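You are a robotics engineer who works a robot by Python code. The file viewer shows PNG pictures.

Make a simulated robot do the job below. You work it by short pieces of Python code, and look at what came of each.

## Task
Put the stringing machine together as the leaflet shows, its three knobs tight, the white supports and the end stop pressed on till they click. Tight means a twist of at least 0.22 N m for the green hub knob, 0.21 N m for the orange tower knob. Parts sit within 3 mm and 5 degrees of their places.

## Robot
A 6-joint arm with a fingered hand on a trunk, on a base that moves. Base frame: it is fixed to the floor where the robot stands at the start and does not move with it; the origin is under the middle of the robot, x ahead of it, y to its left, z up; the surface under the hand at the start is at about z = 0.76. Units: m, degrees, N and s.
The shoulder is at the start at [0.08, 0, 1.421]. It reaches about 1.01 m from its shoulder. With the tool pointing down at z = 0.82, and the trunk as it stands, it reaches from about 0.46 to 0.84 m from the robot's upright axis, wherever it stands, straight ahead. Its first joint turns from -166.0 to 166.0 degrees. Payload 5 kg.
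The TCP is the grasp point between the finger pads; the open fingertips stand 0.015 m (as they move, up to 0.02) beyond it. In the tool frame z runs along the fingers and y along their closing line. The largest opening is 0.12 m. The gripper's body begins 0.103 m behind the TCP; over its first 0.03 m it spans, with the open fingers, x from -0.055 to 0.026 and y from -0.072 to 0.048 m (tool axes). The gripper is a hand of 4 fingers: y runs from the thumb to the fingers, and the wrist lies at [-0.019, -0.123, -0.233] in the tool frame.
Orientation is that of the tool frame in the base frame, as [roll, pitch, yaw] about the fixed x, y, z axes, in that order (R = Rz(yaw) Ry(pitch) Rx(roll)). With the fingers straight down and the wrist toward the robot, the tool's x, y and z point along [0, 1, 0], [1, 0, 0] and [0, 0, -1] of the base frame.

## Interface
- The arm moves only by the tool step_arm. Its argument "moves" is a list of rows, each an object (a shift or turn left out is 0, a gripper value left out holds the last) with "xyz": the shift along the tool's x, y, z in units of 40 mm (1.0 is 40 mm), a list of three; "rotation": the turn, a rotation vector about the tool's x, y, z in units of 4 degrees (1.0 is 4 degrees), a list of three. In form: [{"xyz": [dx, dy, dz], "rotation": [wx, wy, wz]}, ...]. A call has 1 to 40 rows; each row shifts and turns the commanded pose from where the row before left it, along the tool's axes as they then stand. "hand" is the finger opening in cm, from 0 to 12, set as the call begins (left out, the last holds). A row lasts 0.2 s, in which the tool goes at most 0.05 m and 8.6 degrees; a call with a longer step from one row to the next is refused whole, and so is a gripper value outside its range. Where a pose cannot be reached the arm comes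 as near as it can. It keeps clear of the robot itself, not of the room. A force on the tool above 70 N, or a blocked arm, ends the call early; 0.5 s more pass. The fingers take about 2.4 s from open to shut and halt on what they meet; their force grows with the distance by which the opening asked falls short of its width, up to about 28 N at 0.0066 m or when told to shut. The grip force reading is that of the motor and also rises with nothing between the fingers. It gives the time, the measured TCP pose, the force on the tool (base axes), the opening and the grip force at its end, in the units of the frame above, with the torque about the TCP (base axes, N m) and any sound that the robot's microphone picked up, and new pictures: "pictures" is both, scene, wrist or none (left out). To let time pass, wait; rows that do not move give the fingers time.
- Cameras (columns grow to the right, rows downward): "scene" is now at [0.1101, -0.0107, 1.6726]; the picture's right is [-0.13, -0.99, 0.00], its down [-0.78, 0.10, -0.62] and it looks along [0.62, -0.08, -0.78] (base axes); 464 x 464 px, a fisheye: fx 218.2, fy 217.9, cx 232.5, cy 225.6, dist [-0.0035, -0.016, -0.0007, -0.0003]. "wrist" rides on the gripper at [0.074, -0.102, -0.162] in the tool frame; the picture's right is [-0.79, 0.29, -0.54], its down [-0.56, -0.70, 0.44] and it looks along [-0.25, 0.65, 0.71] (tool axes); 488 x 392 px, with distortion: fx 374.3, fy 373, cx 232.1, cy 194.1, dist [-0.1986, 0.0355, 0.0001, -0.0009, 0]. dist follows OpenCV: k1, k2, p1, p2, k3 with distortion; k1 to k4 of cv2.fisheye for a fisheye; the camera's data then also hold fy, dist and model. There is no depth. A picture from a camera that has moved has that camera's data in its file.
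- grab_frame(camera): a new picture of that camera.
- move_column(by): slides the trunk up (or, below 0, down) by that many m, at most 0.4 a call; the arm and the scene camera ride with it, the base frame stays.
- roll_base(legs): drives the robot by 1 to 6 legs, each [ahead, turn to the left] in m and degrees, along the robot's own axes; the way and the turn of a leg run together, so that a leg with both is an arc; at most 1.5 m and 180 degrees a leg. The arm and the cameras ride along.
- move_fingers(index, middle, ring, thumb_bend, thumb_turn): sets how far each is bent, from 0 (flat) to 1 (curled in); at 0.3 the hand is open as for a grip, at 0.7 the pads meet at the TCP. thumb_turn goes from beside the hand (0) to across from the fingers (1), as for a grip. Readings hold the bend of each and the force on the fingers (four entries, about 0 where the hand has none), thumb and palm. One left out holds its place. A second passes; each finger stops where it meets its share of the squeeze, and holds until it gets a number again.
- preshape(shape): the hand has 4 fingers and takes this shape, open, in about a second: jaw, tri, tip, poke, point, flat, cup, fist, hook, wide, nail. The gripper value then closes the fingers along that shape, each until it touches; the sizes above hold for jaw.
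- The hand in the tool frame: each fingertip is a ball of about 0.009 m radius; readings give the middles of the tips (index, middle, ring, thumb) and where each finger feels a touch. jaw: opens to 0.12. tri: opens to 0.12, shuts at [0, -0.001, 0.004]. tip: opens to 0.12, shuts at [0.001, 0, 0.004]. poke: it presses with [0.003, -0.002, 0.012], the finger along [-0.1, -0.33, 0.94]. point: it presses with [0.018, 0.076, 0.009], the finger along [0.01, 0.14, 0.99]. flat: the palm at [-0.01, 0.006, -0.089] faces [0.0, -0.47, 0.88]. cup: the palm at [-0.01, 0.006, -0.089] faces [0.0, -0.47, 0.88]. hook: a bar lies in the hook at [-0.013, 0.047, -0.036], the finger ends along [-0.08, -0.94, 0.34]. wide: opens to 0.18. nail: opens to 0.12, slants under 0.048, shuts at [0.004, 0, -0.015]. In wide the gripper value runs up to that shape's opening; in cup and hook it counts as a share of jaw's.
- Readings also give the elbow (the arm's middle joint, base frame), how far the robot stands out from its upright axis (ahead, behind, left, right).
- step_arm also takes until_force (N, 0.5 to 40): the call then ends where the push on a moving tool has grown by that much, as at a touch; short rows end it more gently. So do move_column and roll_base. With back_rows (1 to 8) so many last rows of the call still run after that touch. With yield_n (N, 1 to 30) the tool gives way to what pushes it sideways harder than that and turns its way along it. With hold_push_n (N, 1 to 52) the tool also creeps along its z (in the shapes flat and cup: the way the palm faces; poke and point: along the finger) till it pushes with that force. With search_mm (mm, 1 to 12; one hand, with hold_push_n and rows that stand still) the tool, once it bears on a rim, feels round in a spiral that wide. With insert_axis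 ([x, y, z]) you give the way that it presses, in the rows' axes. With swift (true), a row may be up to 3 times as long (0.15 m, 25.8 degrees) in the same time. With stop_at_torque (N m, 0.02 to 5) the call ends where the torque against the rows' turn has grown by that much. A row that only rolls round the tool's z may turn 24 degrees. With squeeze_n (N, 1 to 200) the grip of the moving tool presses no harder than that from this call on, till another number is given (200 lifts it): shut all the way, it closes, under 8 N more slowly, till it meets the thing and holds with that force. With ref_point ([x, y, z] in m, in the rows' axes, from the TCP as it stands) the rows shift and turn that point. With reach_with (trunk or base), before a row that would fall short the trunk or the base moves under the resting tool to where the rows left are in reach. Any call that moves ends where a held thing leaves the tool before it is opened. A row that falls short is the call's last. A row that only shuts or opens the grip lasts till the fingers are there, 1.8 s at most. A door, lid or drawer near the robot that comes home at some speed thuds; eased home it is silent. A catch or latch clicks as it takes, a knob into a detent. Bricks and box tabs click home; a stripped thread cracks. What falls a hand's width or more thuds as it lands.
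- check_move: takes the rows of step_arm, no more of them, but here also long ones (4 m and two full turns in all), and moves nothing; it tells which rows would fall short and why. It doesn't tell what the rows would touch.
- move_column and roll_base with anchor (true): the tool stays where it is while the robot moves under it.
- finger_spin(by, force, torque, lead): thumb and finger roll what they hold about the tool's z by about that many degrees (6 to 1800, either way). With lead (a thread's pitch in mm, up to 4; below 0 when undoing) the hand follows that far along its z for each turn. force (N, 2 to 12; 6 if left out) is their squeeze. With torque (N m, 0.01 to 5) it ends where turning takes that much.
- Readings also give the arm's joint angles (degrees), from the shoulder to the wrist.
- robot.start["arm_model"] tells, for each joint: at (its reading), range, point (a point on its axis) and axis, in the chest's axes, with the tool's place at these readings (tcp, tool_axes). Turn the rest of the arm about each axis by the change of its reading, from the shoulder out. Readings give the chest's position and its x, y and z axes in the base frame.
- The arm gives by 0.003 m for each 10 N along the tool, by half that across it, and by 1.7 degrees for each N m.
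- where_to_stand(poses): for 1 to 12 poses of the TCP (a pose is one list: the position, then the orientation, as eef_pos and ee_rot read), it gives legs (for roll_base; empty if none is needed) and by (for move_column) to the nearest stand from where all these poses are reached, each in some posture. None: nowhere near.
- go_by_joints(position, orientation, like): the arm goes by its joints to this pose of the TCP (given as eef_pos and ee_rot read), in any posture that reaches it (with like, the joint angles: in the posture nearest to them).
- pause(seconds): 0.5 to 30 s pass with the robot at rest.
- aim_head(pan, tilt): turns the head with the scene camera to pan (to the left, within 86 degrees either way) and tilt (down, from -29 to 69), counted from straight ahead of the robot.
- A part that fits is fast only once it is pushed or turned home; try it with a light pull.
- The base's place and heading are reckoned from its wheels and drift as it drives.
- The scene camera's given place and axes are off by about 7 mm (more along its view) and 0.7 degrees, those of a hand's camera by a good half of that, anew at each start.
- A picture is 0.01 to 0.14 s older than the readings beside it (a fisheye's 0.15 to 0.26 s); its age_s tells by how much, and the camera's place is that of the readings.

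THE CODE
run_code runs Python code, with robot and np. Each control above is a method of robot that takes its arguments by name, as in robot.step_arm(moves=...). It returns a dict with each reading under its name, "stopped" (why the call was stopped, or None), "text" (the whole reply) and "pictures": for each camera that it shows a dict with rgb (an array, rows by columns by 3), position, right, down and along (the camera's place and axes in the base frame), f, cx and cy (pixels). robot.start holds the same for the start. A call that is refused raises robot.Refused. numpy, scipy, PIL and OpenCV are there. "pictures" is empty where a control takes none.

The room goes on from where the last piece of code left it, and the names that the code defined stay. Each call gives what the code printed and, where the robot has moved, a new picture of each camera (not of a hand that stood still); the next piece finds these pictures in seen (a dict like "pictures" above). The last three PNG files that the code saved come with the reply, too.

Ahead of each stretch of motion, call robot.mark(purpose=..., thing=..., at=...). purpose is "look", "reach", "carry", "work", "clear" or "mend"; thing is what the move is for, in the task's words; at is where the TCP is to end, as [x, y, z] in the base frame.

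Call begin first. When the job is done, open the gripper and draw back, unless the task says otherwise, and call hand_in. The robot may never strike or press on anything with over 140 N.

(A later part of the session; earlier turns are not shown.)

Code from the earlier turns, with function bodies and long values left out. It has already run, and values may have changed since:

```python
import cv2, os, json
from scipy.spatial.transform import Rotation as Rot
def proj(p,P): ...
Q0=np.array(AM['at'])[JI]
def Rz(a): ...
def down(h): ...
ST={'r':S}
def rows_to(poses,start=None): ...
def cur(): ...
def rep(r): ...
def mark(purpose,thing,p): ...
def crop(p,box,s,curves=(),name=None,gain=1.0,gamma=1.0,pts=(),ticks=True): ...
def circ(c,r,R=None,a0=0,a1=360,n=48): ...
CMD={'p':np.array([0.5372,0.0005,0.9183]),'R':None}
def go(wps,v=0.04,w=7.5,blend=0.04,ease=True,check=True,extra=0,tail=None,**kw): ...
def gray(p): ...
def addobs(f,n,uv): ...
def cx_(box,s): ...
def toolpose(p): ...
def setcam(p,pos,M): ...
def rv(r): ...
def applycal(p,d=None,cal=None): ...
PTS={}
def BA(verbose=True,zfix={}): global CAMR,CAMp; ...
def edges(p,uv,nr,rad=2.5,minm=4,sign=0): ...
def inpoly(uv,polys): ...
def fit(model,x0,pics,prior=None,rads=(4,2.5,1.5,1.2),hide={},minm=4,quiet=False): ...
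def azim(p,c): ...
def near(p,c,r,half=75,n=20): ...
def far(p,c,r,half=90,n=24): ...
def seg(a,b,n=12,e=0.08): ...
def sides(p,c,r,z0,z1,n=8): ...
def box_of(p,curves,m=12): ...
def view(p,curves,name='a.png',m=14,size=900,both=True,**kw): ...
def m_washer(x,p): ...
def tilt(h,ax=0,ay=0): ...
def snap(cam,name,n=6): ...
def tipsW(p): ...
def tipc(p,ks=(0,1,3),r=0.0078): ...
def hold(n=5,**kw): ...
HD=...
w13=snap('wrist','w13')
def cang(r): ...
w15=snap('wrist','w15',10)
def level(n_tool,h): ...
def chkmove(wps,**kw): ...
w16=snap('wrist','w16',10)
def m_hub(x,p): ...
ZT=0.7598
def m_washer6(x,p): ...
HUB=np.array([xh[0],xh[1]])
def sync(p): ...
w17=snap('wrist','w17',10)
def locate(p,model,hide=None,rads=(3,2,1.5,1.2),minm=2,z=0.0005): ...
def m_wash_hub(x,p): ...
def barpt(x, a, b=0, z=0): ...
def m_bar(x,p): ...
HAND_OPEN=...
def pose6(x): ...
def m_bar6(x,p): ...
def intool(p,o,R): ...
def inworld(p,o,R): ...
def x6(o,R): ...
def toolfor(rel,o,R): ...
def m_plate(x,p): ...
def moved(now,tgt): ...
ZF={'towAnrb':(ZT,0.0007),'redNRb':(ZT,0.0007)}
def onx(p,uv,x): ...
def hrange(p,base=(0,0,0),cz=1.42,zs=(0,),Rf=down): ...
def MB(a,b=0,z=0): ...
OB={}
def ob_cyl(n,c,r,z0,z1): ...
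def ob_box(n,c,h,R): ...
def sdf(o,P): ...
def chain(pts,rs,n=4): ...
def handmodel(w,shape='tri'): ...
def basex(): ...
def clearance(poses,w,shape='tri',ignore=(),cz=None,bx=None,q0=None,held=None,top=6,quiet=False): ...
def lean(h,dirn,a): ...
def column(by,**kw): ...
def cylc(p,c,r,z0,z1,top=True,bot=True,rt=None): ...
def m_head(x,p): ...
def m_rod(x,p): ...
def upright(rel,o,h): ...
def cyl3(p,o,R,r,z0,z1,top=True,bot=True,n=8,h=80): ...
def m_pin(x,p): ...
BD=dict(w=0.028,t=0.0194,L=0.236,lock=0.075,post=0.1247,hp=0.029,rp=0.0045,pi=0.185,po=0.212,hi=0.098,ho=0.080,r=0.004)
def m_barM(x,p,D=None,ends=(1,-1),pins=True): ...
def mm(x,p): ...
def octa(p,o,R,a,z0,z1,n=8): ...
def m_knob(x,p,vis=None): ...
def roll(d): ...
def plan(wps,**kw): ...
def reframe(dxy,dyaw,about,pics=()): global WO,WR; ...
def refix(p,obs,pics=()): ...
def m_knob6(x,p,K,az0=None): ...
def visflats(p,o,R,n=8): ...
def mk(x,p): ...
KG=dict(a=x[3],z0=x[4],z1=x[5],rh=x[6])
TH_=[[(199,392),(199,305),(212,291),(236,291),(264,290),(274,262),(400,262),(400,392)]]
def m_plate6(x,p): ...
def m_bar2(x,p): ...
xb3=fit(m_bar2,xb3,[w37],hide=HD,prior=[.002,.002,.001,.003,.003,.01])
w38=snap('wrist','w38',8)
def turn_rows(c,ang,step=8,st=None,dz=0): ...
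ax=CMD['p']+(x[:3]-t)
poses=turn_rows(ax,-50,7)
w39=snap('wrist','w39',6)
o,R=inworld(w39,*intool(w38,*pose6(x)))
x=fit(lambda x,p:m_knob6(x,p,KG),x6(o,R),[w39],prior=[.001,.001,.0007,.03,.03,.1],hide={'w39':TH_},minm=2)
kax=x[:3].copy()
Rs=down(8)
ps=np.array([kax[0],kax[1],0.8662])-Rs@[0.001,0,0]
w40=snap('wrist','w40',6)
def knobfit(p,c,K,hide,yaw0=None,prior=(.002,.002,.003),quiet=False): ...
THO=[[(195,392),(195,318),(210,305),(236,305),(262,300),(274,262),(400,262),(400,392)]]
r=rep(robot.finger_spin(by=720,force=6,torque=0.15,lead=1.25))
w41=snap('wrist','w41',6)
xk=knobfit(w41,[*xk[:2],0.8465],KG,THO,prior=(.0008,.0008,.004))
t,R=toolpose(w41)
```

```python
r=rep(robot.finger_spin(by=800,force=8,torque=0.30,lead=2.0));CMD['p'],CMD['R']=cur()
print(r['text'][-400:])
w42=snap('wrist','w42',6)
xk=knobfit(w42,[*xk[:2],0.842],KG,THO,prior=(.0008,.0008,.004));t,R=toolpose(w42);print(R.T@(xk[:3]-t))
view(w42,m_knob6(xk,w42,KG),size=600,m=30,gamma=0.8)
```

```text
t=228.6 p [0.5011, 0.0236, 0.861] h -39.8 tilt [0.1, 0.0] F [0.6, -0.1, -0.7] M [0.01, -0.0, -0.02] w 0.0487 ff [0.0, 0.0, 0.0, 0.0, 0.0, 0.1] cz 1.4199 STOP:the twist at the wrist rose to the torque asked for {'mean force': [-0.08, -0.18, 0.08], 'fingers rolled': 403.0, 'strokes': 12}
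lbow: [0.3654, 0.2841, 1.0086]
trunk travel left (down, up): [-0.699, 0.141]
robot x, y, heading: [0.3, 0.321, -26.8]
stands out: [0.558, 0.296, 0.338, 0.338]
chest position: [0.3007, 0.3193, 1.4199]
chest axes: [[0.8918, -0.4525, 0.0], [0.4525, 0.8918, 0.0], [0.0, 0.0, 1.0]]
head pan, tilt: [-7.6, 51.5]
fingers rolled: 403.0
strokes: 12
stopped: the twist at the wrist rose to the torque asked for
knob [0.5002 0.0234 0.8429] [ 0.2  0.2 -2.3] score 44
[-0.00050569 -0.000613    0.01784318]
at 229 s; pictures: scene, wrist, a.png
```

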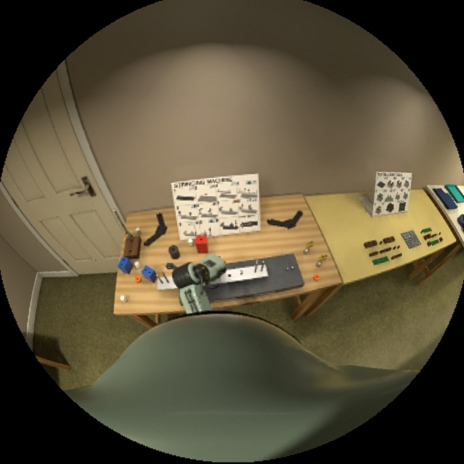

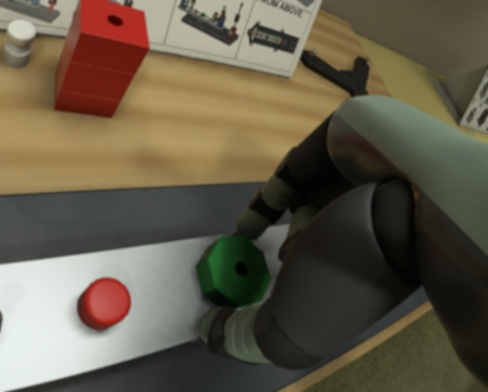

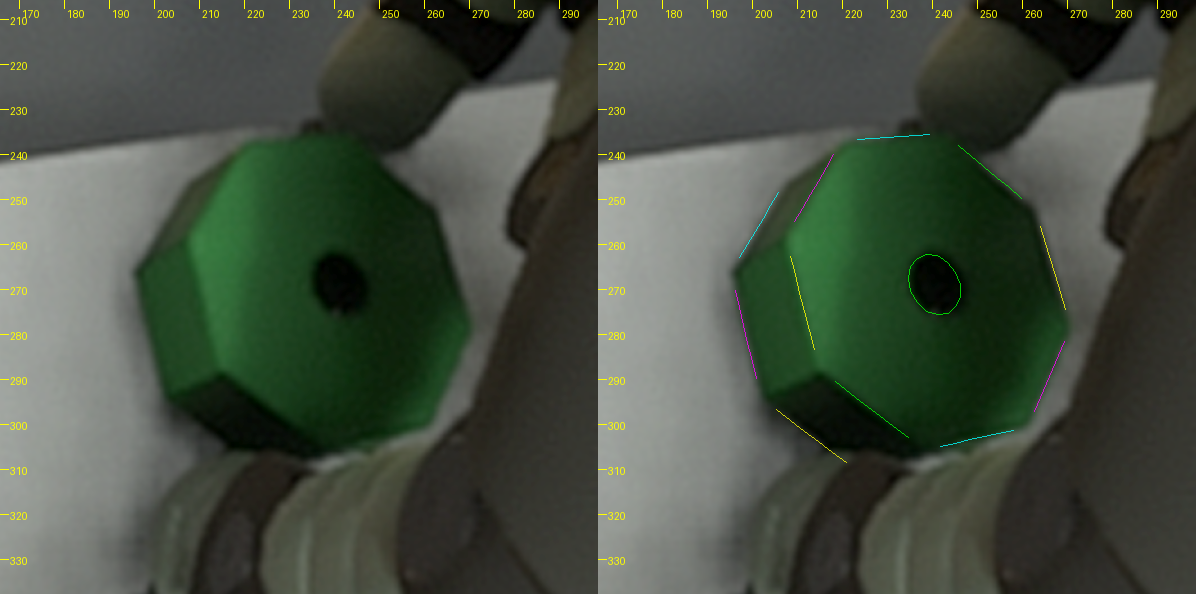

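```python
def tq(n=4):
    v=[]
    for i in range(n):
        r=robot.pause(seconds=0.5);v.append(r['wrist_torque'][2])
    ST['r'].update({k:x for k,x in r.items() if k!='pictures'});print('Mz',v,'mean %.3f'%np.mean(v));return np.mean(v)
r=hold(2,hand=0,squeeze_n=26);print(r['fingertips'])
m0=ST['r']['wrist_torque'][2]
poses=turn_rows(CMD['p'],-24,1.2)
r=rep(robot.step_arm(moves=rows_to(poses,(CMD['p'],CMD['R'])),stop_at_torque=0.30));CMD['p'],CMD['R']=cur();print(r['fingertips'])
tq(3)
w43=snap('wrist','w43',6)
xk=knobfit(w43,xk[:3],KG,TH_,yaw0=np.degrees(xk[5])-2,prior=(.0008,.0008,.002))
```

```text
t=230.1 p [0.4999, 0.0223, 0.8608] h -39.8 tilt [0.1, 0.1] F [-1.8, -2.4, 0.0] M [0.0, 0.0, -0.1] w 0.0338 ff [21.9, 0.1, 0.1, 0.0, 22.6, 0.1] cz 1.4198  {'mean force': [-0.2, -0.35, 0.07], 'touch': [[0.0025, 0.0199, 0.0054], None, None, [0.0022, -0.0206, 0.0034]], "joints allow a turn about the tool's z of": [40.0, -130.0]}
[[0.0037, 0.025, 0.005], [-0.0103, -0.0044, -0.0651], [-0.0334, -0.0082, -0.0739], [0.0009, -0.0279, 0.0033]]
t=233.4 p [0.4999, 0.0227, 0.861] h -48.2 tilt [-0.0, -0.1] F [-2.4, -2.0, 0.0] M [-0.05, -0.01, 0.39] w 0.0327 ff [26.4, 0.0, 0.1, 0.1, 24.6, 0.1] cz 1.4199 STOP:stopped in row 9: the torque grew by the amount asked; the commanded pose is now the measured one {'touch': [[0.003, 0.02, 0.0047], None, None, [0.0005, -0.022, 0.0032]], "joints allow a turn about the tool's z of": [30.0, -140.0], 'stopped in row 9': 'the torque grew by the amount asked; the commanded pose is now the measured one'}
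[[0.0051, 0.0251, 0.0051], [-0.0109, -0.0034, -0.0702], [-0.0331, -0.0046, -0.0782], [0.0013, -0.0273, 0.0033]]
Mz [0.39, 0.46, 0.37] mean 0.407
knob [0.4998 0.023  0.8431] [ 0.5  0.2 -3.5] score 32
at 235 s; pictures: scene, wrist
```

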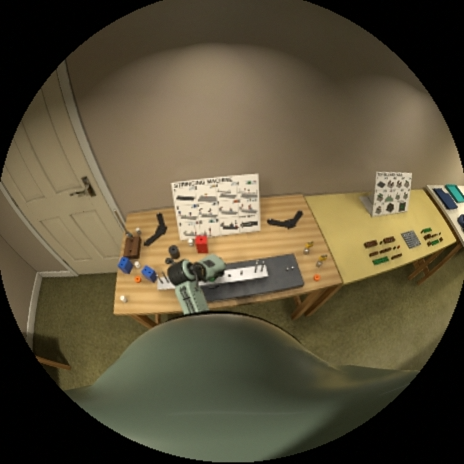

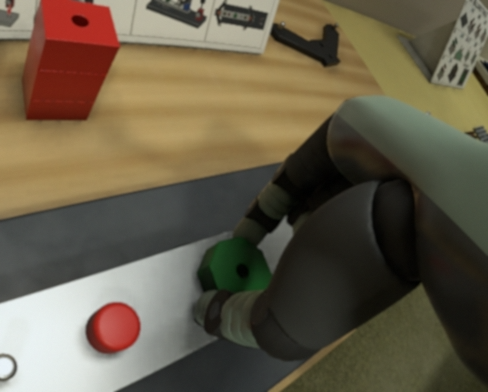

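```python
mark('clear','green hub knob',CMD['p']+[0,0,0.06])
hold(1,hand=5.4,squeeze_n=20)
go([(CMD['p']+[0,0,0.04],None),([0.53,0.06,0.95],down(-30))],v=0.03,blend=0.02)
rep(robot.preshape(shape='tri'))
ob_cyl('green',HUB,0.021,0.84,0.861);OB.pop('stud')
w44=snap('wrist','w44',8);s44=snap('scene','s44',6)
cB=(PTS['towB1']+PTS['towB2'])/2;dB=PTS['towB1']-PTS['towB2'];aB=np.degrees(np.arctan2(dB[1],dB[0]));cA=(PTS['towA1']+PTS['towA2'])/2;dA=PTS['towA2']-PTS['towA1'];aA=np.degrees(np.arctan2(dA[1],dA[0]));print(cB,aB,cA,aA)
wps=[([0.60,0.16,0.985],down(-32)),([0.575,0.30,0.96],down(aB-90)),([cB[0],cB[1],0.885],down(aB-90))]
clearance(plan(wps,blend=0.04),0.07)
clearance(plan(wps+[([cB[0],cB[1],0.822],down(aB-90))]),0.056,ignore=['towerB'])
for s_ in(1,-1):
    clearance([(MB(s_*0.1985,0,z),down(1.8)) for z in(1.03,1.0,0.96,0.9)],0.04,q0=Q0,top=2)
crop(w44,(0,0,488,392),3,m_barM(xb3,w44),name='a.png',gamma=0.8)
```

```text
t=237.4 p [0.5046, 0.0244, 0.8617] h -47.6 tilt [0.2, -0.2] F [-1.0, 0.6, -0.1] M [0.02, 0.01, 0.0] w 0.0544 ff [0.1, 0.0, 0.0, 0.0, 0.0, 0.1] cz 1.4194  {'mean force': [0.66, -0.09, 0.15], "joints allow a turn about the tool's z of": [30.0, -140.0]}
t=239.1 p [0.5306, 0.0585, 0.9511] h -30.6 tilt [-0.2, 0.1] F [-0.9, 0.1, 0.0] M [0.03, -0.03, -0.01] w 0.0544 ff [0.0, 0.0, 0.0, 0.1, 0.0, 0.0] cz 1.4194  {"joints allow a turn about the tool's z of": [30.0, -110.0]}
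   read-cmd mm [0.6, -1.5, 1.1] deg [-0.17, 0.1, -0.63]
t=240.0 p [0.531, 0.0587, 0.9508] h -30.6 tilt [-0.2, 0.1] F [0.6, -0.1, -0.3] M [0.04, -0.0, 0.0] w 0.1113 ff [0.0, 0.0, 0.0, 0.0, 0.0, 0.0] cz 1.4194  
[0.56467338 0.315273   0.82840736] 57.27797623496106 [0.61858829 0.44928469 0.82910947] -16.950536314127593
ik err 0.0000 elbow x 0.15 q [-44.0, 22.0, 86.0, -36.0, -96.0, 70.0] min margin 11 step 5 | towerB-thumb 46mm@10, pin_iL-thumb 57mm@4, pin_oL-curled 61mm@10, bar-finger 77mm@10, redpin-thumb 80mm@0, postL-thumb 85mm@0
ik err 0.0000 elbow x 0.14 q [-44.0, 21.0, 76.0, -36.0, -88.0, 76.0] min margin 11 step 5 | bar-curled 34mm@12, orange1-thumb 43mm@12, pin_oL-palm 46mm@12, table-finger 48mm@12, pin_iL-thumb 62mm@4, white2-finger 70mm@12
ik err 0.0000 elbow x 0.11 q [-34.0, -1.0, 118.0, -19.0, -85.0, 28.0] min margin 8 step 10 | pin_iL-curled 8mm@3, pin_oL-finger 16mm@3
ik err 0.0000 elbow x 0.12 q [33.0, 1.0, 116.0, 20.0, -86.0, -31.0] min margin 8 step 10 | pin_iR-finger 16mm@3, pin_oR-finger 16mm@3
at 241 s; pictures: scene, wrist, a.png
```

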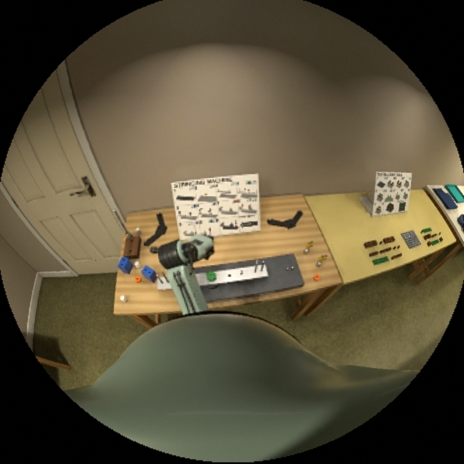

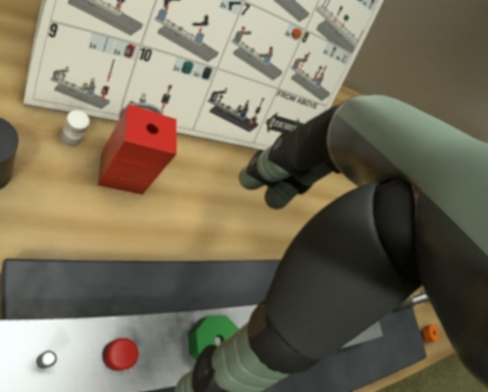

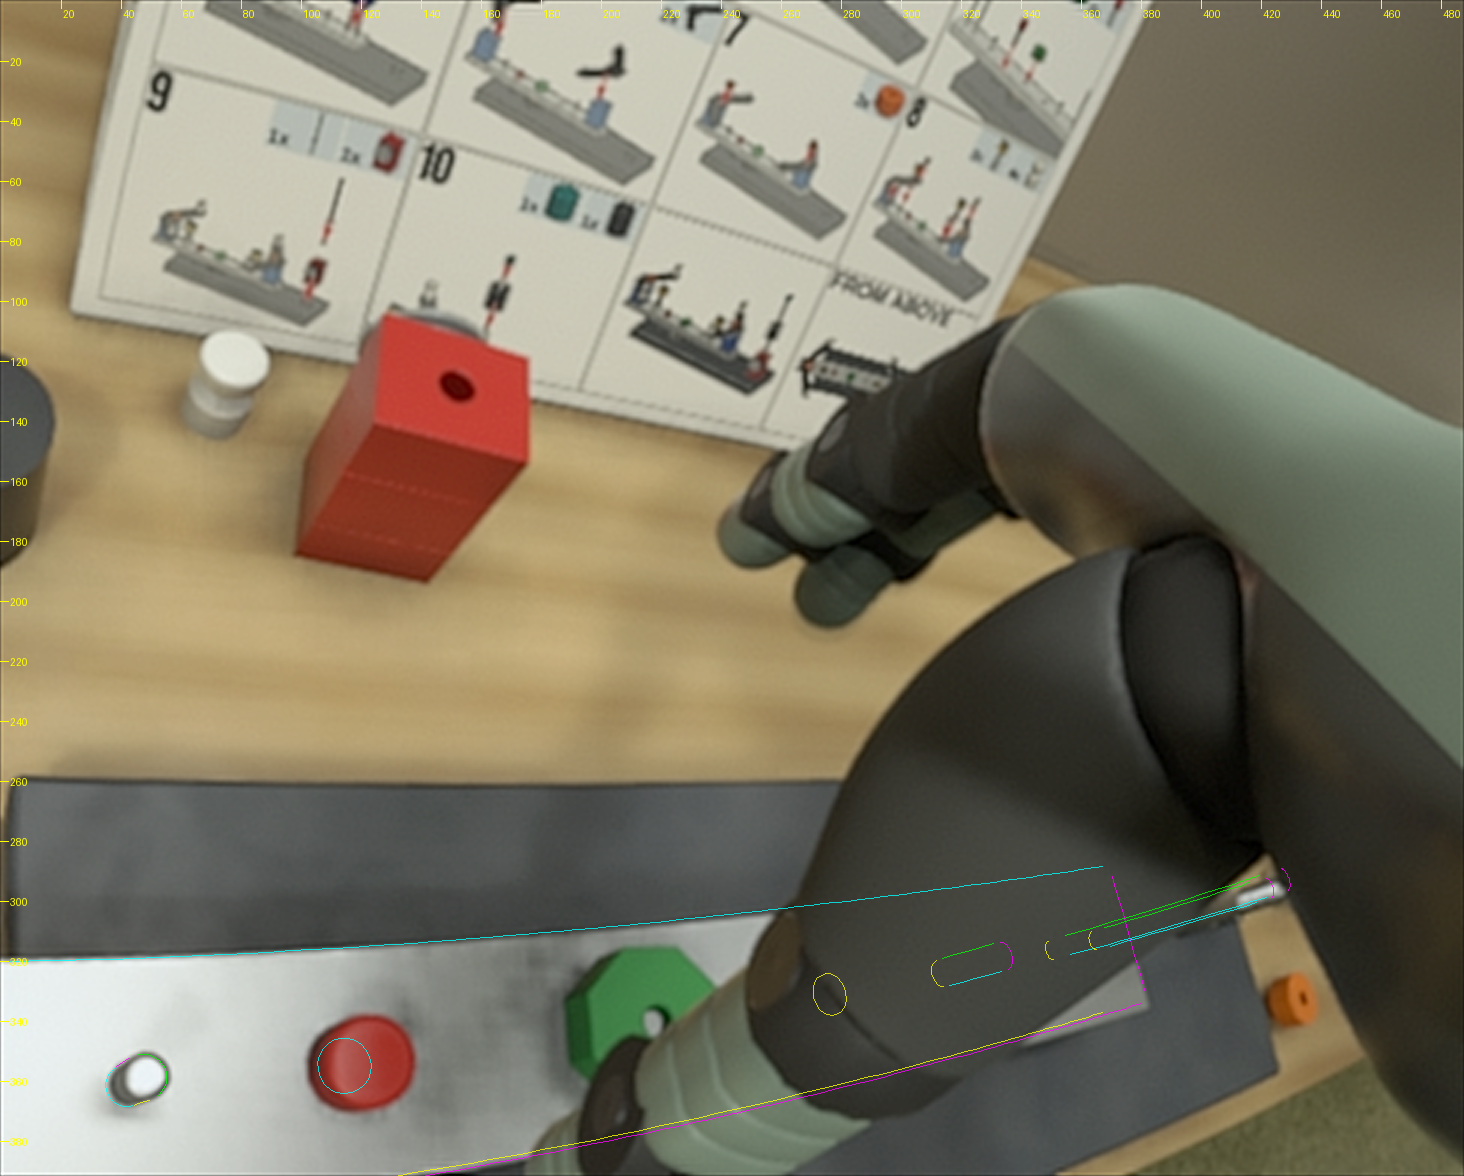

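```python
mark('reach','blue tower',[cB[0],cB[1],0.822])
go(wps,blend=0.04,hand=5.8)
w45=snap('wrist','w45',8)
def boxedges(p,o,R,hx,hy,z0,z1,n=14):
    """visible edges of a box"""
    cl=R.T@(p['position']-o);V=lambda a,b,z:o+R@[a*hx,b*hy,z];out=[]
    vis={(0,1):cl[0]>hx,(0,-1):cl[0]<-hx,(1,1):cl[1]>hy,(1,-1):cl[1]<-hy}
    for s in(1,-1):
        out.append(seg(V(s,-1,z1),V(s,1,z1),n));out.append(seg(V(-1,s,z1),V(1,s,z1),n))
    return out,V,vis
def m_box(p,o,R,hx,hy,z0,z1,ref=None,n=14):
    out,V,vis=boxedges(p,o,R,hx,hy,z0,z1,n)
    if ref is not None: vis=boxedges(p,*ref,hx,hy,z0,z1)[2]
    for s in(1,-1):
        if vis[(0,s)]:out.append(seg(V(s,-1,z0),V(s,1,z0),n))
        if vis[(1,s)]:out.append(seg(V(-1,s,z0),V(1,s,z0),n))
        for s2 in(1,-1):
            if vis[(0,s)] or vis[(1,s2)]:out.append(seg(V(s,s2,z0),V(s,s2,z1),n))
    return out
TD=dict(hx=0.027,hy=0.02,H=0.069,d=0.0135,rh=0.0042)
def m_tower(x,p,ref,D=None):
    D=D or TD;o,R=pose6(x)
    return m_box(p,o,R,D['hx'],D['hy'],0,D['H'],ref)+[circ(o+R@[s*D['d'],0,D['H']],D['rh'],R,n=16) for s in(1,-1)]
xB=np.array([cB[0],cB[1],ZT,0,0,np.radians(aB)]);xA=np.array([cA[0],cA[1],ZT,0,0,np.radians(aA)])
crop(w45,(0,60,340,392),4,m_tower(xB,w45,pose6(xB)),name='a.png',gamma=0.8)
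```

```text
t=243.4 p [0.568, 0.316, 0.8858] h -33.1 tilt [-0.1, 0.2] F [-0.9, -0.0, -1.0] M [-0.01, 0.02, 0.01] w 0.058 ff [0.0, 0.0, 0.1, 0.1, 0.0, 0.1] cz 1.4194  {"joints allow a turn about the tool's z of": [50.0, -200.0]}
   read-cmd mm [3.3, 0.7, 0.8] deg [-0.11, 0.19, -0.41]
at 243 s; pictures: scene, wrist, a.png
```

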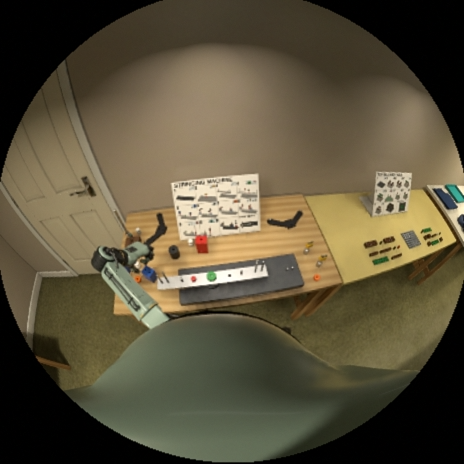

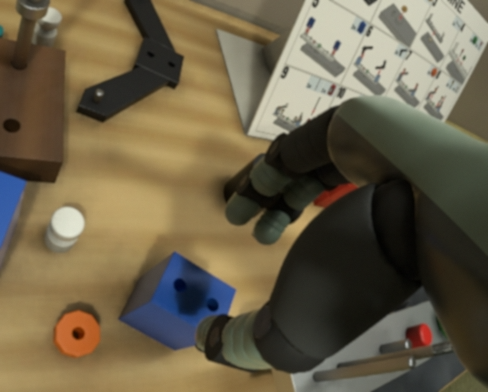

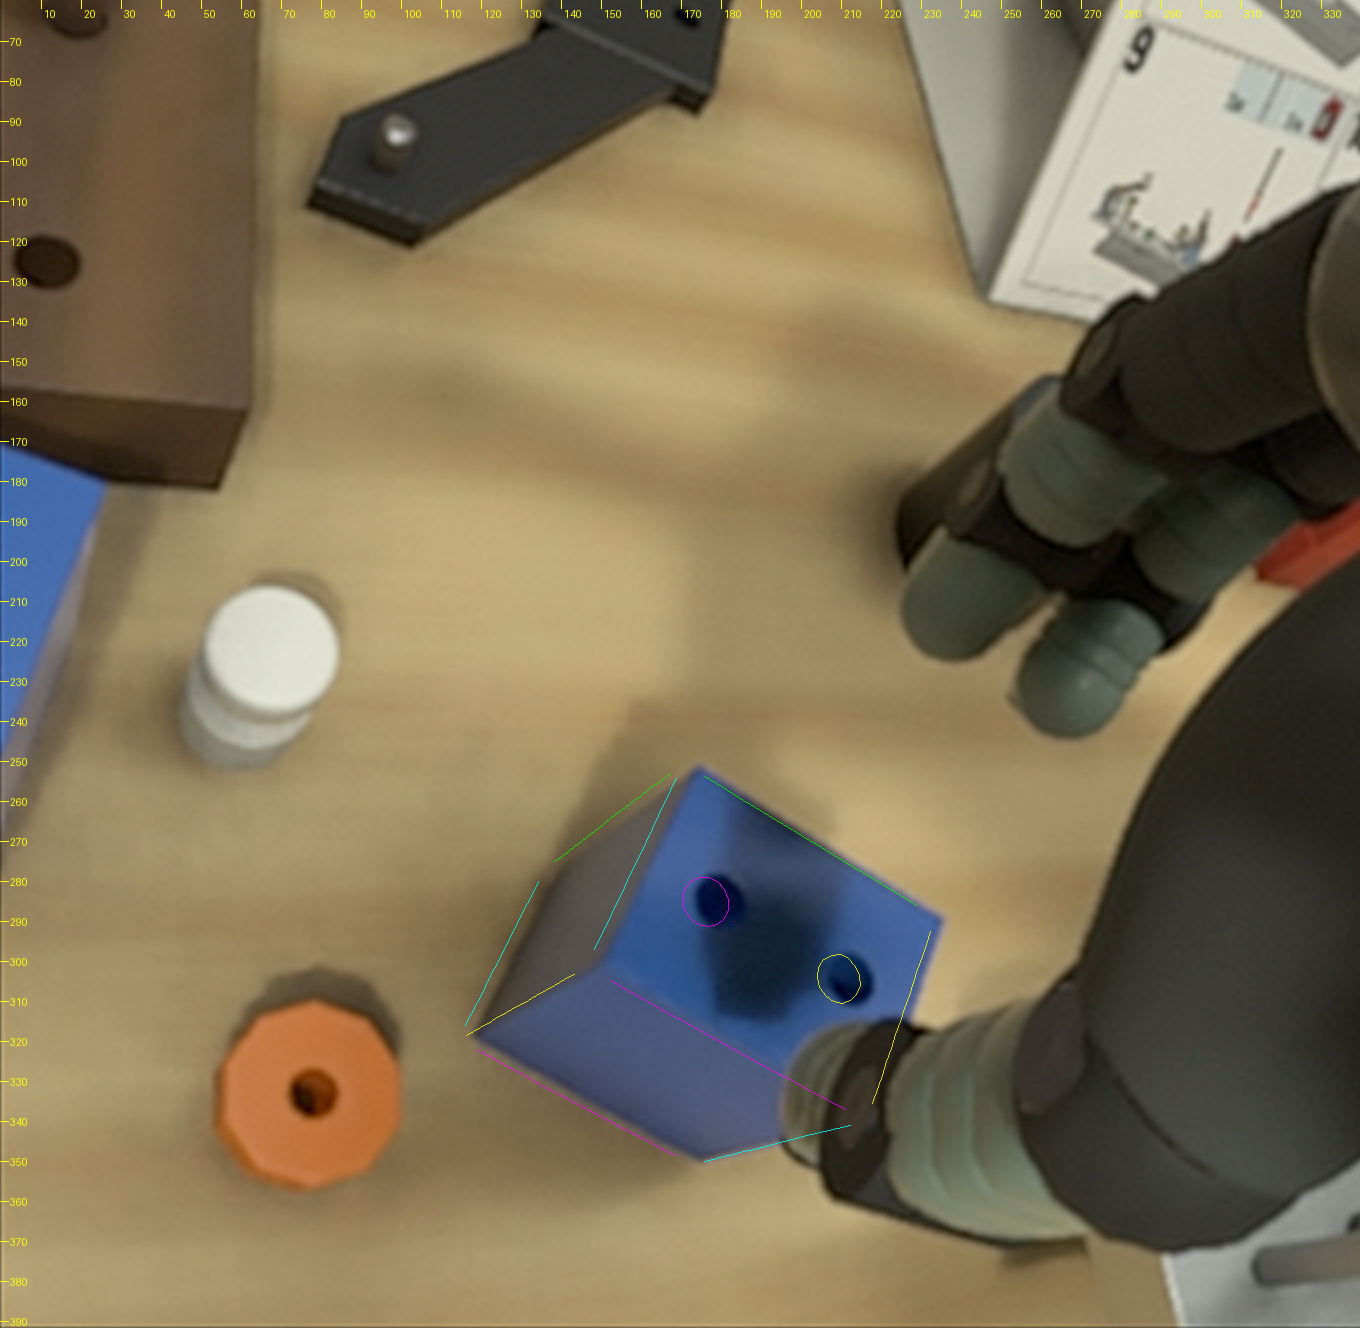

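```python
f=cx_((0,60),4)
o45=dict(white2=f(272,650),orange1=f(313,1092),V1n=f(398,132),holdNR=f(247,409),towB1=f(719,899),towB2=f(848,978),leafBL=f(987,300),towAfr=f(106,484))
for k,v in o45.items():addobs(k,'w45',v)
BA(False,zfix=ZF);print((w45['d'][:3]*1e3).round(1),np.degrees(w45['d'][3:]).round(2))
keys=['hx','hy','H','d','rh']
def mm(x,p):
    D=dict(zip(keys,x[6:]));o=[]
    if p['name'] in('w45','w16','w17'):o+=m_tower([x[0],x[1],ZT,0,0,x[2]],p,pose6(xB),D)
    if p['name'] in('w15','w13'):o+=m_tower([x[3],x[4],ZT,0,0,x[5]],p,pose6(xA),D)
    return o
x=fit(mm,[*xB[:2],xB[5],*xA[:2],xA[5]]+[TD[k] for k in keys],[w45,w16,w17,w15,w13],hide={'w45':[HAND_OPEN]},prior=[.003,.003,.05]*2+[.003,.003,.002,.001,.001])
TD=dict(zip(keys,x[6:]));xB=np.array([x[0],x[1],ZT,0,0,x[2]]);xA=np.array([x[3],x[4],ZT,0,0,x[5]]);print(TD,np.degrees(x[[2,5]]))
view(w45,m_tower(xB,w45,pose6(xB)),size=650)
```

```text
wrist dp [ 4.8 -3.5 -1.7] +- [0.5 0.5 0.6] dr [ 0.42 -0.01  0.41] +- [0.1  0.07 0.06] scene [-4.1 -5.5 -0.9] [-0.08 -0.18  0.16] tips [[0.7, -0.5], [-0.8, -1.1], [0.7, 0.9], [0.2, -0.5]]
[-0.2  1.  -0.5] [0.02 0.02 0.13]
fit [0.564, 0.3146, 0.9965, 0.6189, 0.4491, -0.2968, 0.0269, 0.0196, 0.069, 0.0136, 0.0043] sd(e-3) [0.03, 0.04, 1.48, 0.1, 0.04, 2.43, 0.04, 0.03, 0.03, 0.06, 0.04] n 701 med px 0.18
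{'hx': np.float64(0.026853082399122475), 'hy': np.float64(0.019639167668726348), 'H': np.float64(0.06901757977453214), 'd': np.float64(0.013610737012417839), 'rh': np.float64(0.004282003442010316)} [ 57.09661701 -17.00782354]
at 243 s; pictures: a.png
```

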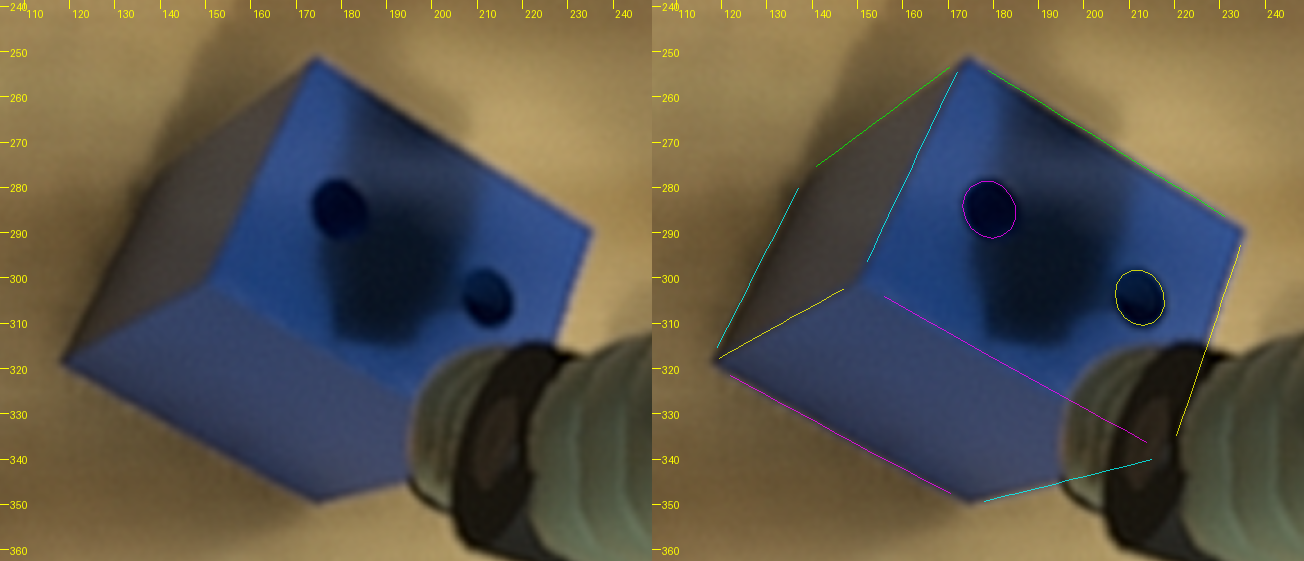

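```python
def tower_pick(p,xT,name):
    sync(p);Rg=down(np.degrees(xT[5])+(-90 if name=='towerB' else 90));pg=np.array([xT[0],xT[1],0.823])
    wps=[(pg+[0,0,0.025],Rg),(pg,Rg)]
    clearance(plan(wps,v=0.01,blend=0.01),0.058,ignore=[name],top=3)
    go(wps,v=0.02,blend=0.01)
    r=hold(2,hand=0,squeeze_n=18);del OB[name]
TT=[[(199,392),(199,305),(212,291),(236,291),(264,290),(274,262),(400,262),(400,392)]]
tower_pick(w45,xB,'towerB')
w46=snap('wrist','w46',6)
x=fit(lambda x,p:m_tower(x,p,pose6(xB)),xB,[w46],prior=[.003,.003,.0005,.01,.01,.05],hide={'w46':TT},minm=2.5);print(np.degrees(x[3:]))
tow_t=intool(w46,*pose6(x));print(tow_t[0])
view(w46,m_tower(x,w46,pose6(xB)),size=600)
def heldbox(rel,hx,hy,z0,z1,r=0.003):
    G=np.array([[a,b,z] for a in np.linspace(-hx,hx,5) for b in np.linspace(-hy,hy,5) for z in np.linspace(z0,z1,3)]);return rel[0]+G@rel[1].T,np.full(len(G),r)
YB=2.1
def TB(s,z,yaw=None): return (np.r_[HUB,0]+Rz(YB)@[0,s*0.1984,z])
wps=[(CMD['p']+[0.003,0,0.07],None),(CMD['p']+[0,-0.01,0.185],down(-22)),toolfor(tow_t,TB(1,0.953),Rz(YB+90))]
clearance(plan(wps,blend=0.03),0.04,held=heldbox(tow_t,0.027,0.02,0,0.069,0))
```

```text
ik err 0.0000 elbow x 0.21 q [-44.0, 21.0, 77.0, -36.0, -88.0, 76.0] min margin 19 step 1 | bar-curled 34mm@8, orange1-thumb 44mm@8, pin_oL-palm 46mm@8
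t=244.9 p [0.5643, 0.3152, 0.8229] h -33.1 tilt [-0.0, 0.1] F [0.2, 0.0, 0.4] M [-0.02, 0.01, -0.01] w 0.058 ff [0.0, 0.1, 0.0, 0.0, 0.1, 0.1] cz 1.4194  {"joints allow a turn about the tool's z of": [60.0, -180.0]}
   read-cmd mm [0.2, 0.6, -0.1] deg [-0.03, 0.14, -0.23]
t=246.6 p [0.564, 0.315, 0.8229] h -33.1 tilt [-0.0, 0.1] F [0.4, -0.9, 0.3] M [0.0, 0.0, -0.04] w 0.036 ff [8.6, 7.2, 0.1, 0.0, 15.5, 0.0] cz 1.4193  {'mean force': [0.01, -0.24, 0.18], 'touch': [[0.0122, 0.0205, 0.0051], [-0.011, 0.0196, 0.0036], None, [0.0002, -0.0204, 0.0031]], "joints allow a turn about the tool's z of": [60.0, -180.0]}
fit [0.5636, 0.3148, 0.7601, -0.0, -0.0022, 0.9895] sd(e-3) [0.1, 0.15, 0.33, 2.08, 1.99, 2.27] n 109 med px 0.12
[-3.78495975e-04 -1.26183424e-01  5.66929366e+01]
[-0.00047192 -0.00062564  0.06273543]
ik err 0.0000 elbow x 0.16 q [-34.0, 9.0, 129.0, -19.0, -105.0, 21.0] min margin 9 step 8 | pin_iL-HELD 13mm@7, table-HELD 17mm@0, orange1-HELD 20mm@0, pin_oL-HELD 29mm@7, bar-HELD 42mm@2, white2-HELD 57mm@0
at 247 s; pictures: scene, wrist, a.png
```

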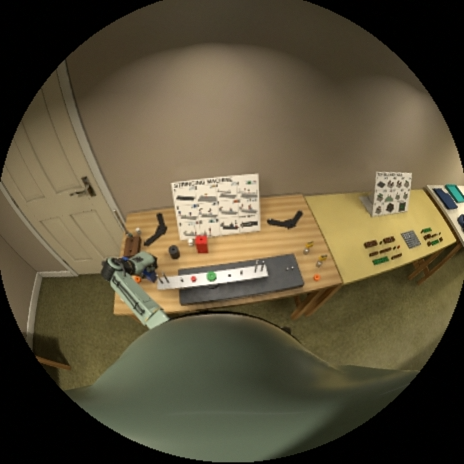

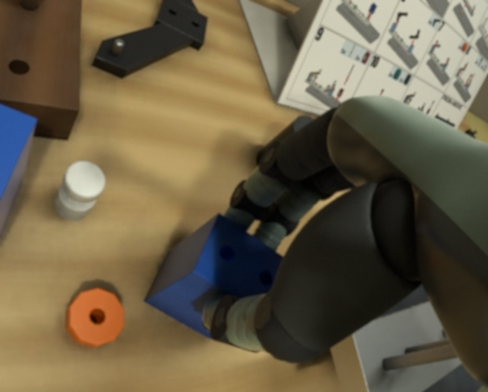

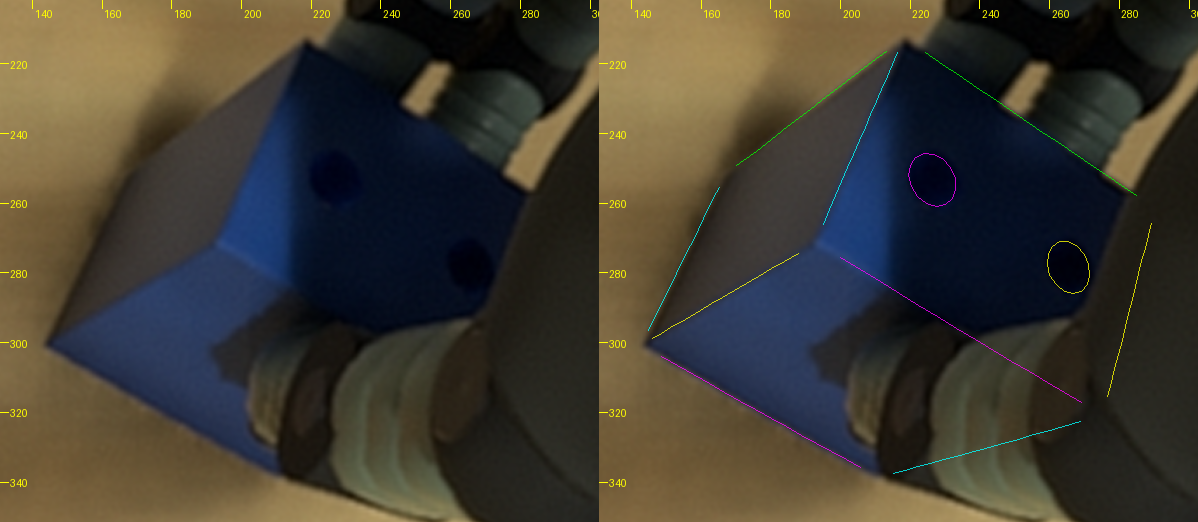

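```python
mark('carry','blue tower',toolfor(tow_t,TB(1,0.842),Rz(YB+90))[0])
wps=[(CMD['p']+[0.003,0,0.07],None),(CMD['p']+[0,-0.01,0.205],down(-22)),toolfor(tow_t,TB(1,0.955),Rz(YB+90))]
go(wps,blend=0.03,v=0.035)
w47=snap('wrist','w47',8)
ref=inworld(w47,*tow_t)
xt=fit(lambda x,p:m_tower(x,p,ref),x6(*ref),[w47],prior=[.002,.002,.001,.03,.03,.03],hide={'w47':TT},minm=2.5);print(np.degrees(xt[3:]),intool(w47,*pose6(xt))[0])
def hull(p,o,R,hx,hy,z0,z1,m=3):
    uv=proj(p,np.array([o+R@[a*hx,b*hy,z] for a in(1,-1) for b in(1,-1) for z in(z0,z1)]));c_=uv.mean(0);uv=uv+m*(uv-c_)/np.linalg.norm(uv-c_,axis=1,keepdims=True)
    return cv2.convexHull(uv.astype(np.float32)).reshape(-1,2).tolist()
HK2=[(198,320),(199,305),(218,228),(218,210),(238,175),(262,150),(335,100),(360,92),(395,97),(488,145),(488,392),(440,330),(415,290),(340,335),(300,364),(262,352),(210,340)]
HD['w47']=[HK2,hull(w47,*pose6(xt),0.027,0.02,0,0.069)]
xb4=fit(m_barM,np.r_[HUB,0.8222,0,0,np.radians(YB)],[w47],hide=HD,prior=[.002,.002,.001,.003,.003,.01]);print(np.degrees(xb4[3:]))
crop(w47,(60,180,360,392),4.5,m_barM(xb4,w47)+m_tower(xt,w47,ref),name='a.png',gamma=0.8)
```

```text
t=249.7 p [0.4952, 0.2238, 1.0162] h 2.2 tilt [0.2, 0.1] F [-0.3, 1.3, -3.6] M [-0.04, 0.02, 0.02] w 0.0355 ff [8.8, 7.1, 0.0, 0.0, 15.5, 0.0] cz 1.4194  {'touch': [[0.0125, 0.0199, 0.0053], [-0.011, 0.0202, 0.0044], None, [0.0009, -0.02, 0.0031]], "joints allow a turn about the tool's z of": [30.0, -80.0]}
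   read-cmd mm [0.6, 1.3, -1.5] deg [0.27, -0.12, -0.12]
fit [0.4935, 0.2234, 0.9544, 0.0002, -0.0029, 1.6069] sd(e-3) [0.14, 0.08, 0.31, 1.24, 1.99, 1.98] n 112 med px 0.11
[ 9.34943692e-03 -1.67613290e-01  9.20679950e+01] [ 2.85209157e-05 -1.05454053e-03  6.24915271e-02]
fit [0.5005, 0.0232, 0.8237, -0.0001, 0.0036, 0.0331] sd(e-3) [0.12, 0.13, 0.28, 1.73, 1.95, 0.72] n 216 med px 0.10
[-0.00803162  0.20730381  1.89408101]
at 250 s; pictures: scene, wrist, a.png
```

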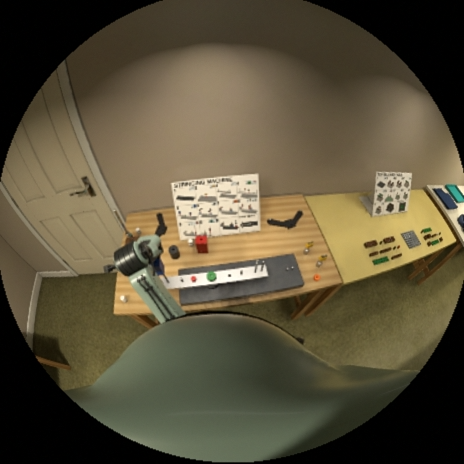

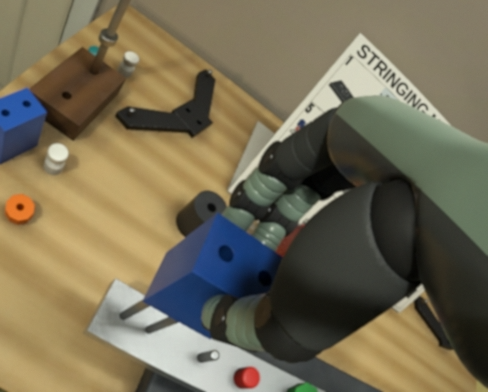

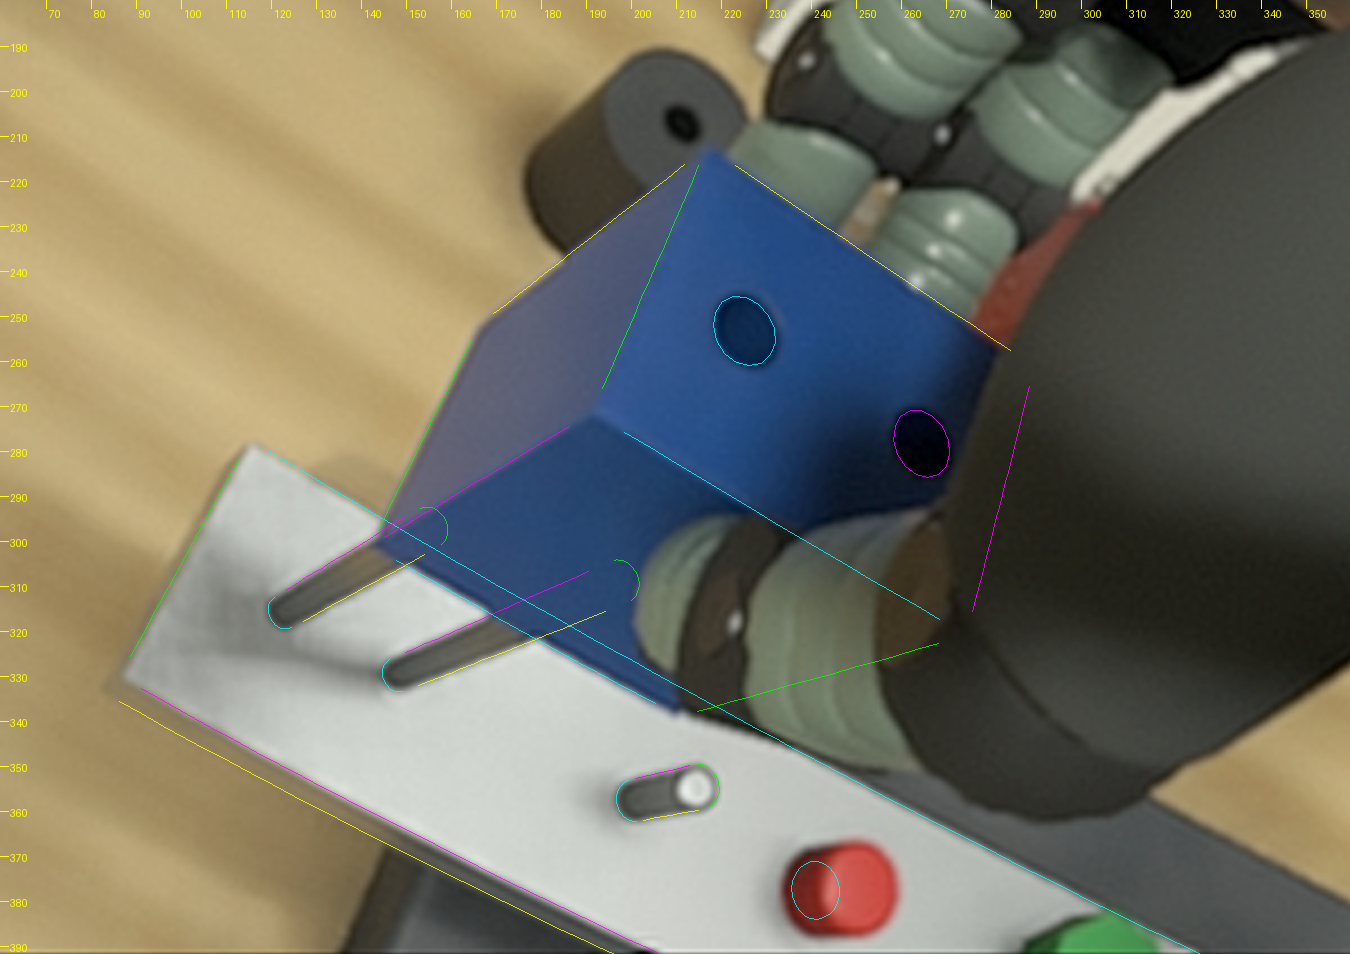

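```python
def bar_target(xb_,a,z,h=0.1):
    o,R=pose6(xb_);P=o+R@[0,a,h];return np.array([P[0],P[1],z])
YB=1.9
sync(w47)
A=moved(pose6(xt),(bar_target(xb4,0.1984,0.944),Rz(np.degrees(xb4[5])+90)))
go([A],v=0.004)
p0=CMD['p'].copy()
r=go([(p0+[0,0,-0.106],None)],v=0.005,ease=False,until_force=5)
print('tower bottom',0.944-(p0[2]-cur()[0][2]))
```

```text
t=251.0 p [0.4955, 0.2202, 1.0086] h 2.3 tilt [0.2, 0.1] F [-0.2, 0.4, -3.0] M [-0.02, 0.01, 0.02] w 0.0355 ff [8.7, 7.0, 0.1, 0.0, 15.7, 0.0] cz 1.4194  {'touch': [[0.012, 0.0194, 0.0056], [-0.0114, 0.0203, 0.0028], None, [0.0006, -0.0201, 0.0031]], "joints allow a turn about the tool's z of": [30.0, -80.0]}
   read-cmd mm [-0.2, -1.2, 2.1] deg [0.01, -0.17, 0.27]
t=252.7 p [0.4962, 0.2206, 0.9884] h 2.3 tilt [0.2, 0.1] F [-0.4, 0.1, -3.8] M [0.03, 0.0, 0.03] w 0.0353 ff [9.4, 6.9, 0.1, 0.0, 16.4, 0.0] cz 1.4193 STOP:stopped in row 6: the force on the tool changed by as much as was asked; the commanded pose now lies on the row's line, as far along as the tool got {'touch': [[0.0117, 0.0197, 0.0047], [-0.0109, 0.02, 0.0042], None, [0.0011, -0.0202, 0.0024]], "joints allow a turn about the tool's z of": [30.0, -90.0], 'stopped in row 6': "the force on the tool changed by as much as was asked; the commanded pose now lies on the row's line, as far along as the tool got"}
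tower bottom 0.925280271117241
at 253 s; pictures: scene, wrist
```

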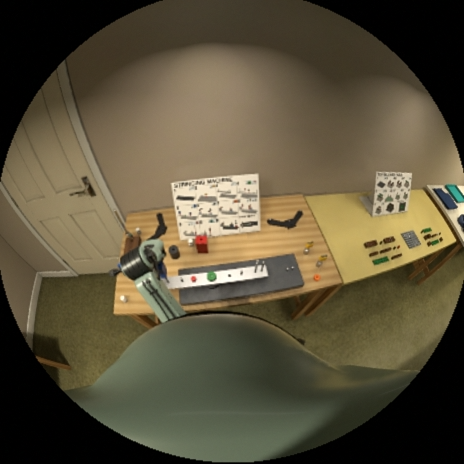

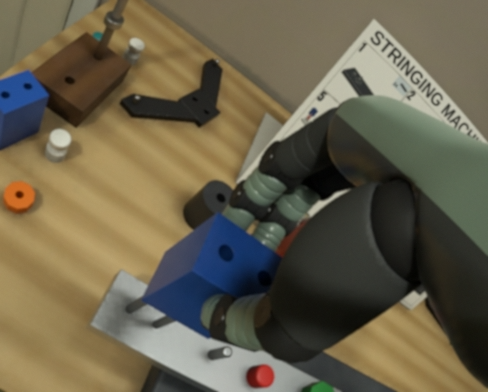

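```python
def tower_look(name,rel,xb_):
    p=snap('wrist',name,8);ref=inworld(p,*rel)
    xt=fit(lambda x,q:m_tower(x,q,ref),x6(*ref),[p],prior=[.002,.002,.001,.03,.03,.03],hide={name:TT},minm=2.5,quiet=True)
    HD[name]=[HK2,hull(p,*pose6(xt),0.027,0.02,0,0.069)]
    xb_=fit(m_barM,xb_,[p],hide=HD,prior=[.002,.002,.001,.003,.003,.01],quiet=True)
    o,R=pose6(xt);ob,Rb_=pose6(xb_);rel_=Rb_.T@(o-ob);print('tower in bar: across %.1f along %.1f height %.1f mm'%(rel_[0]*1e3,rel_[1]*1e3,(rel_[2]-BD['t'])*1e3),'rot',Rot.from_matrix(Rb_.T@R@Rz(-90)).as_rotvec(degrees=True).round(2),'bar',xb_[:3].round(4),np.degrees(xb_[3:]).round(2),'in tool',intool(p,o,R)[0].round(4))
    crop(p,(60,180,360,392),4.5,m_barM(xb_,p)+m_tower(xt,p,ref),name='a.png',gamma=0.8)
    return p,xt,xb_
tow_t=intool(w47,*pose6(xt))
w48,xt,xb4=tower_look('w48',tow_t,xb4)
```

```text
tower in bar: across 0.0 along 197.9 height 84.2 mm rot [ 1.07 -0.13  0.09] bar [0.5    0.0236 0.8228] [-0.15  0.19  1.55] in tool [ 0.0012 -0.0013  0.0625]
at 253 s; pictures: a.png
```

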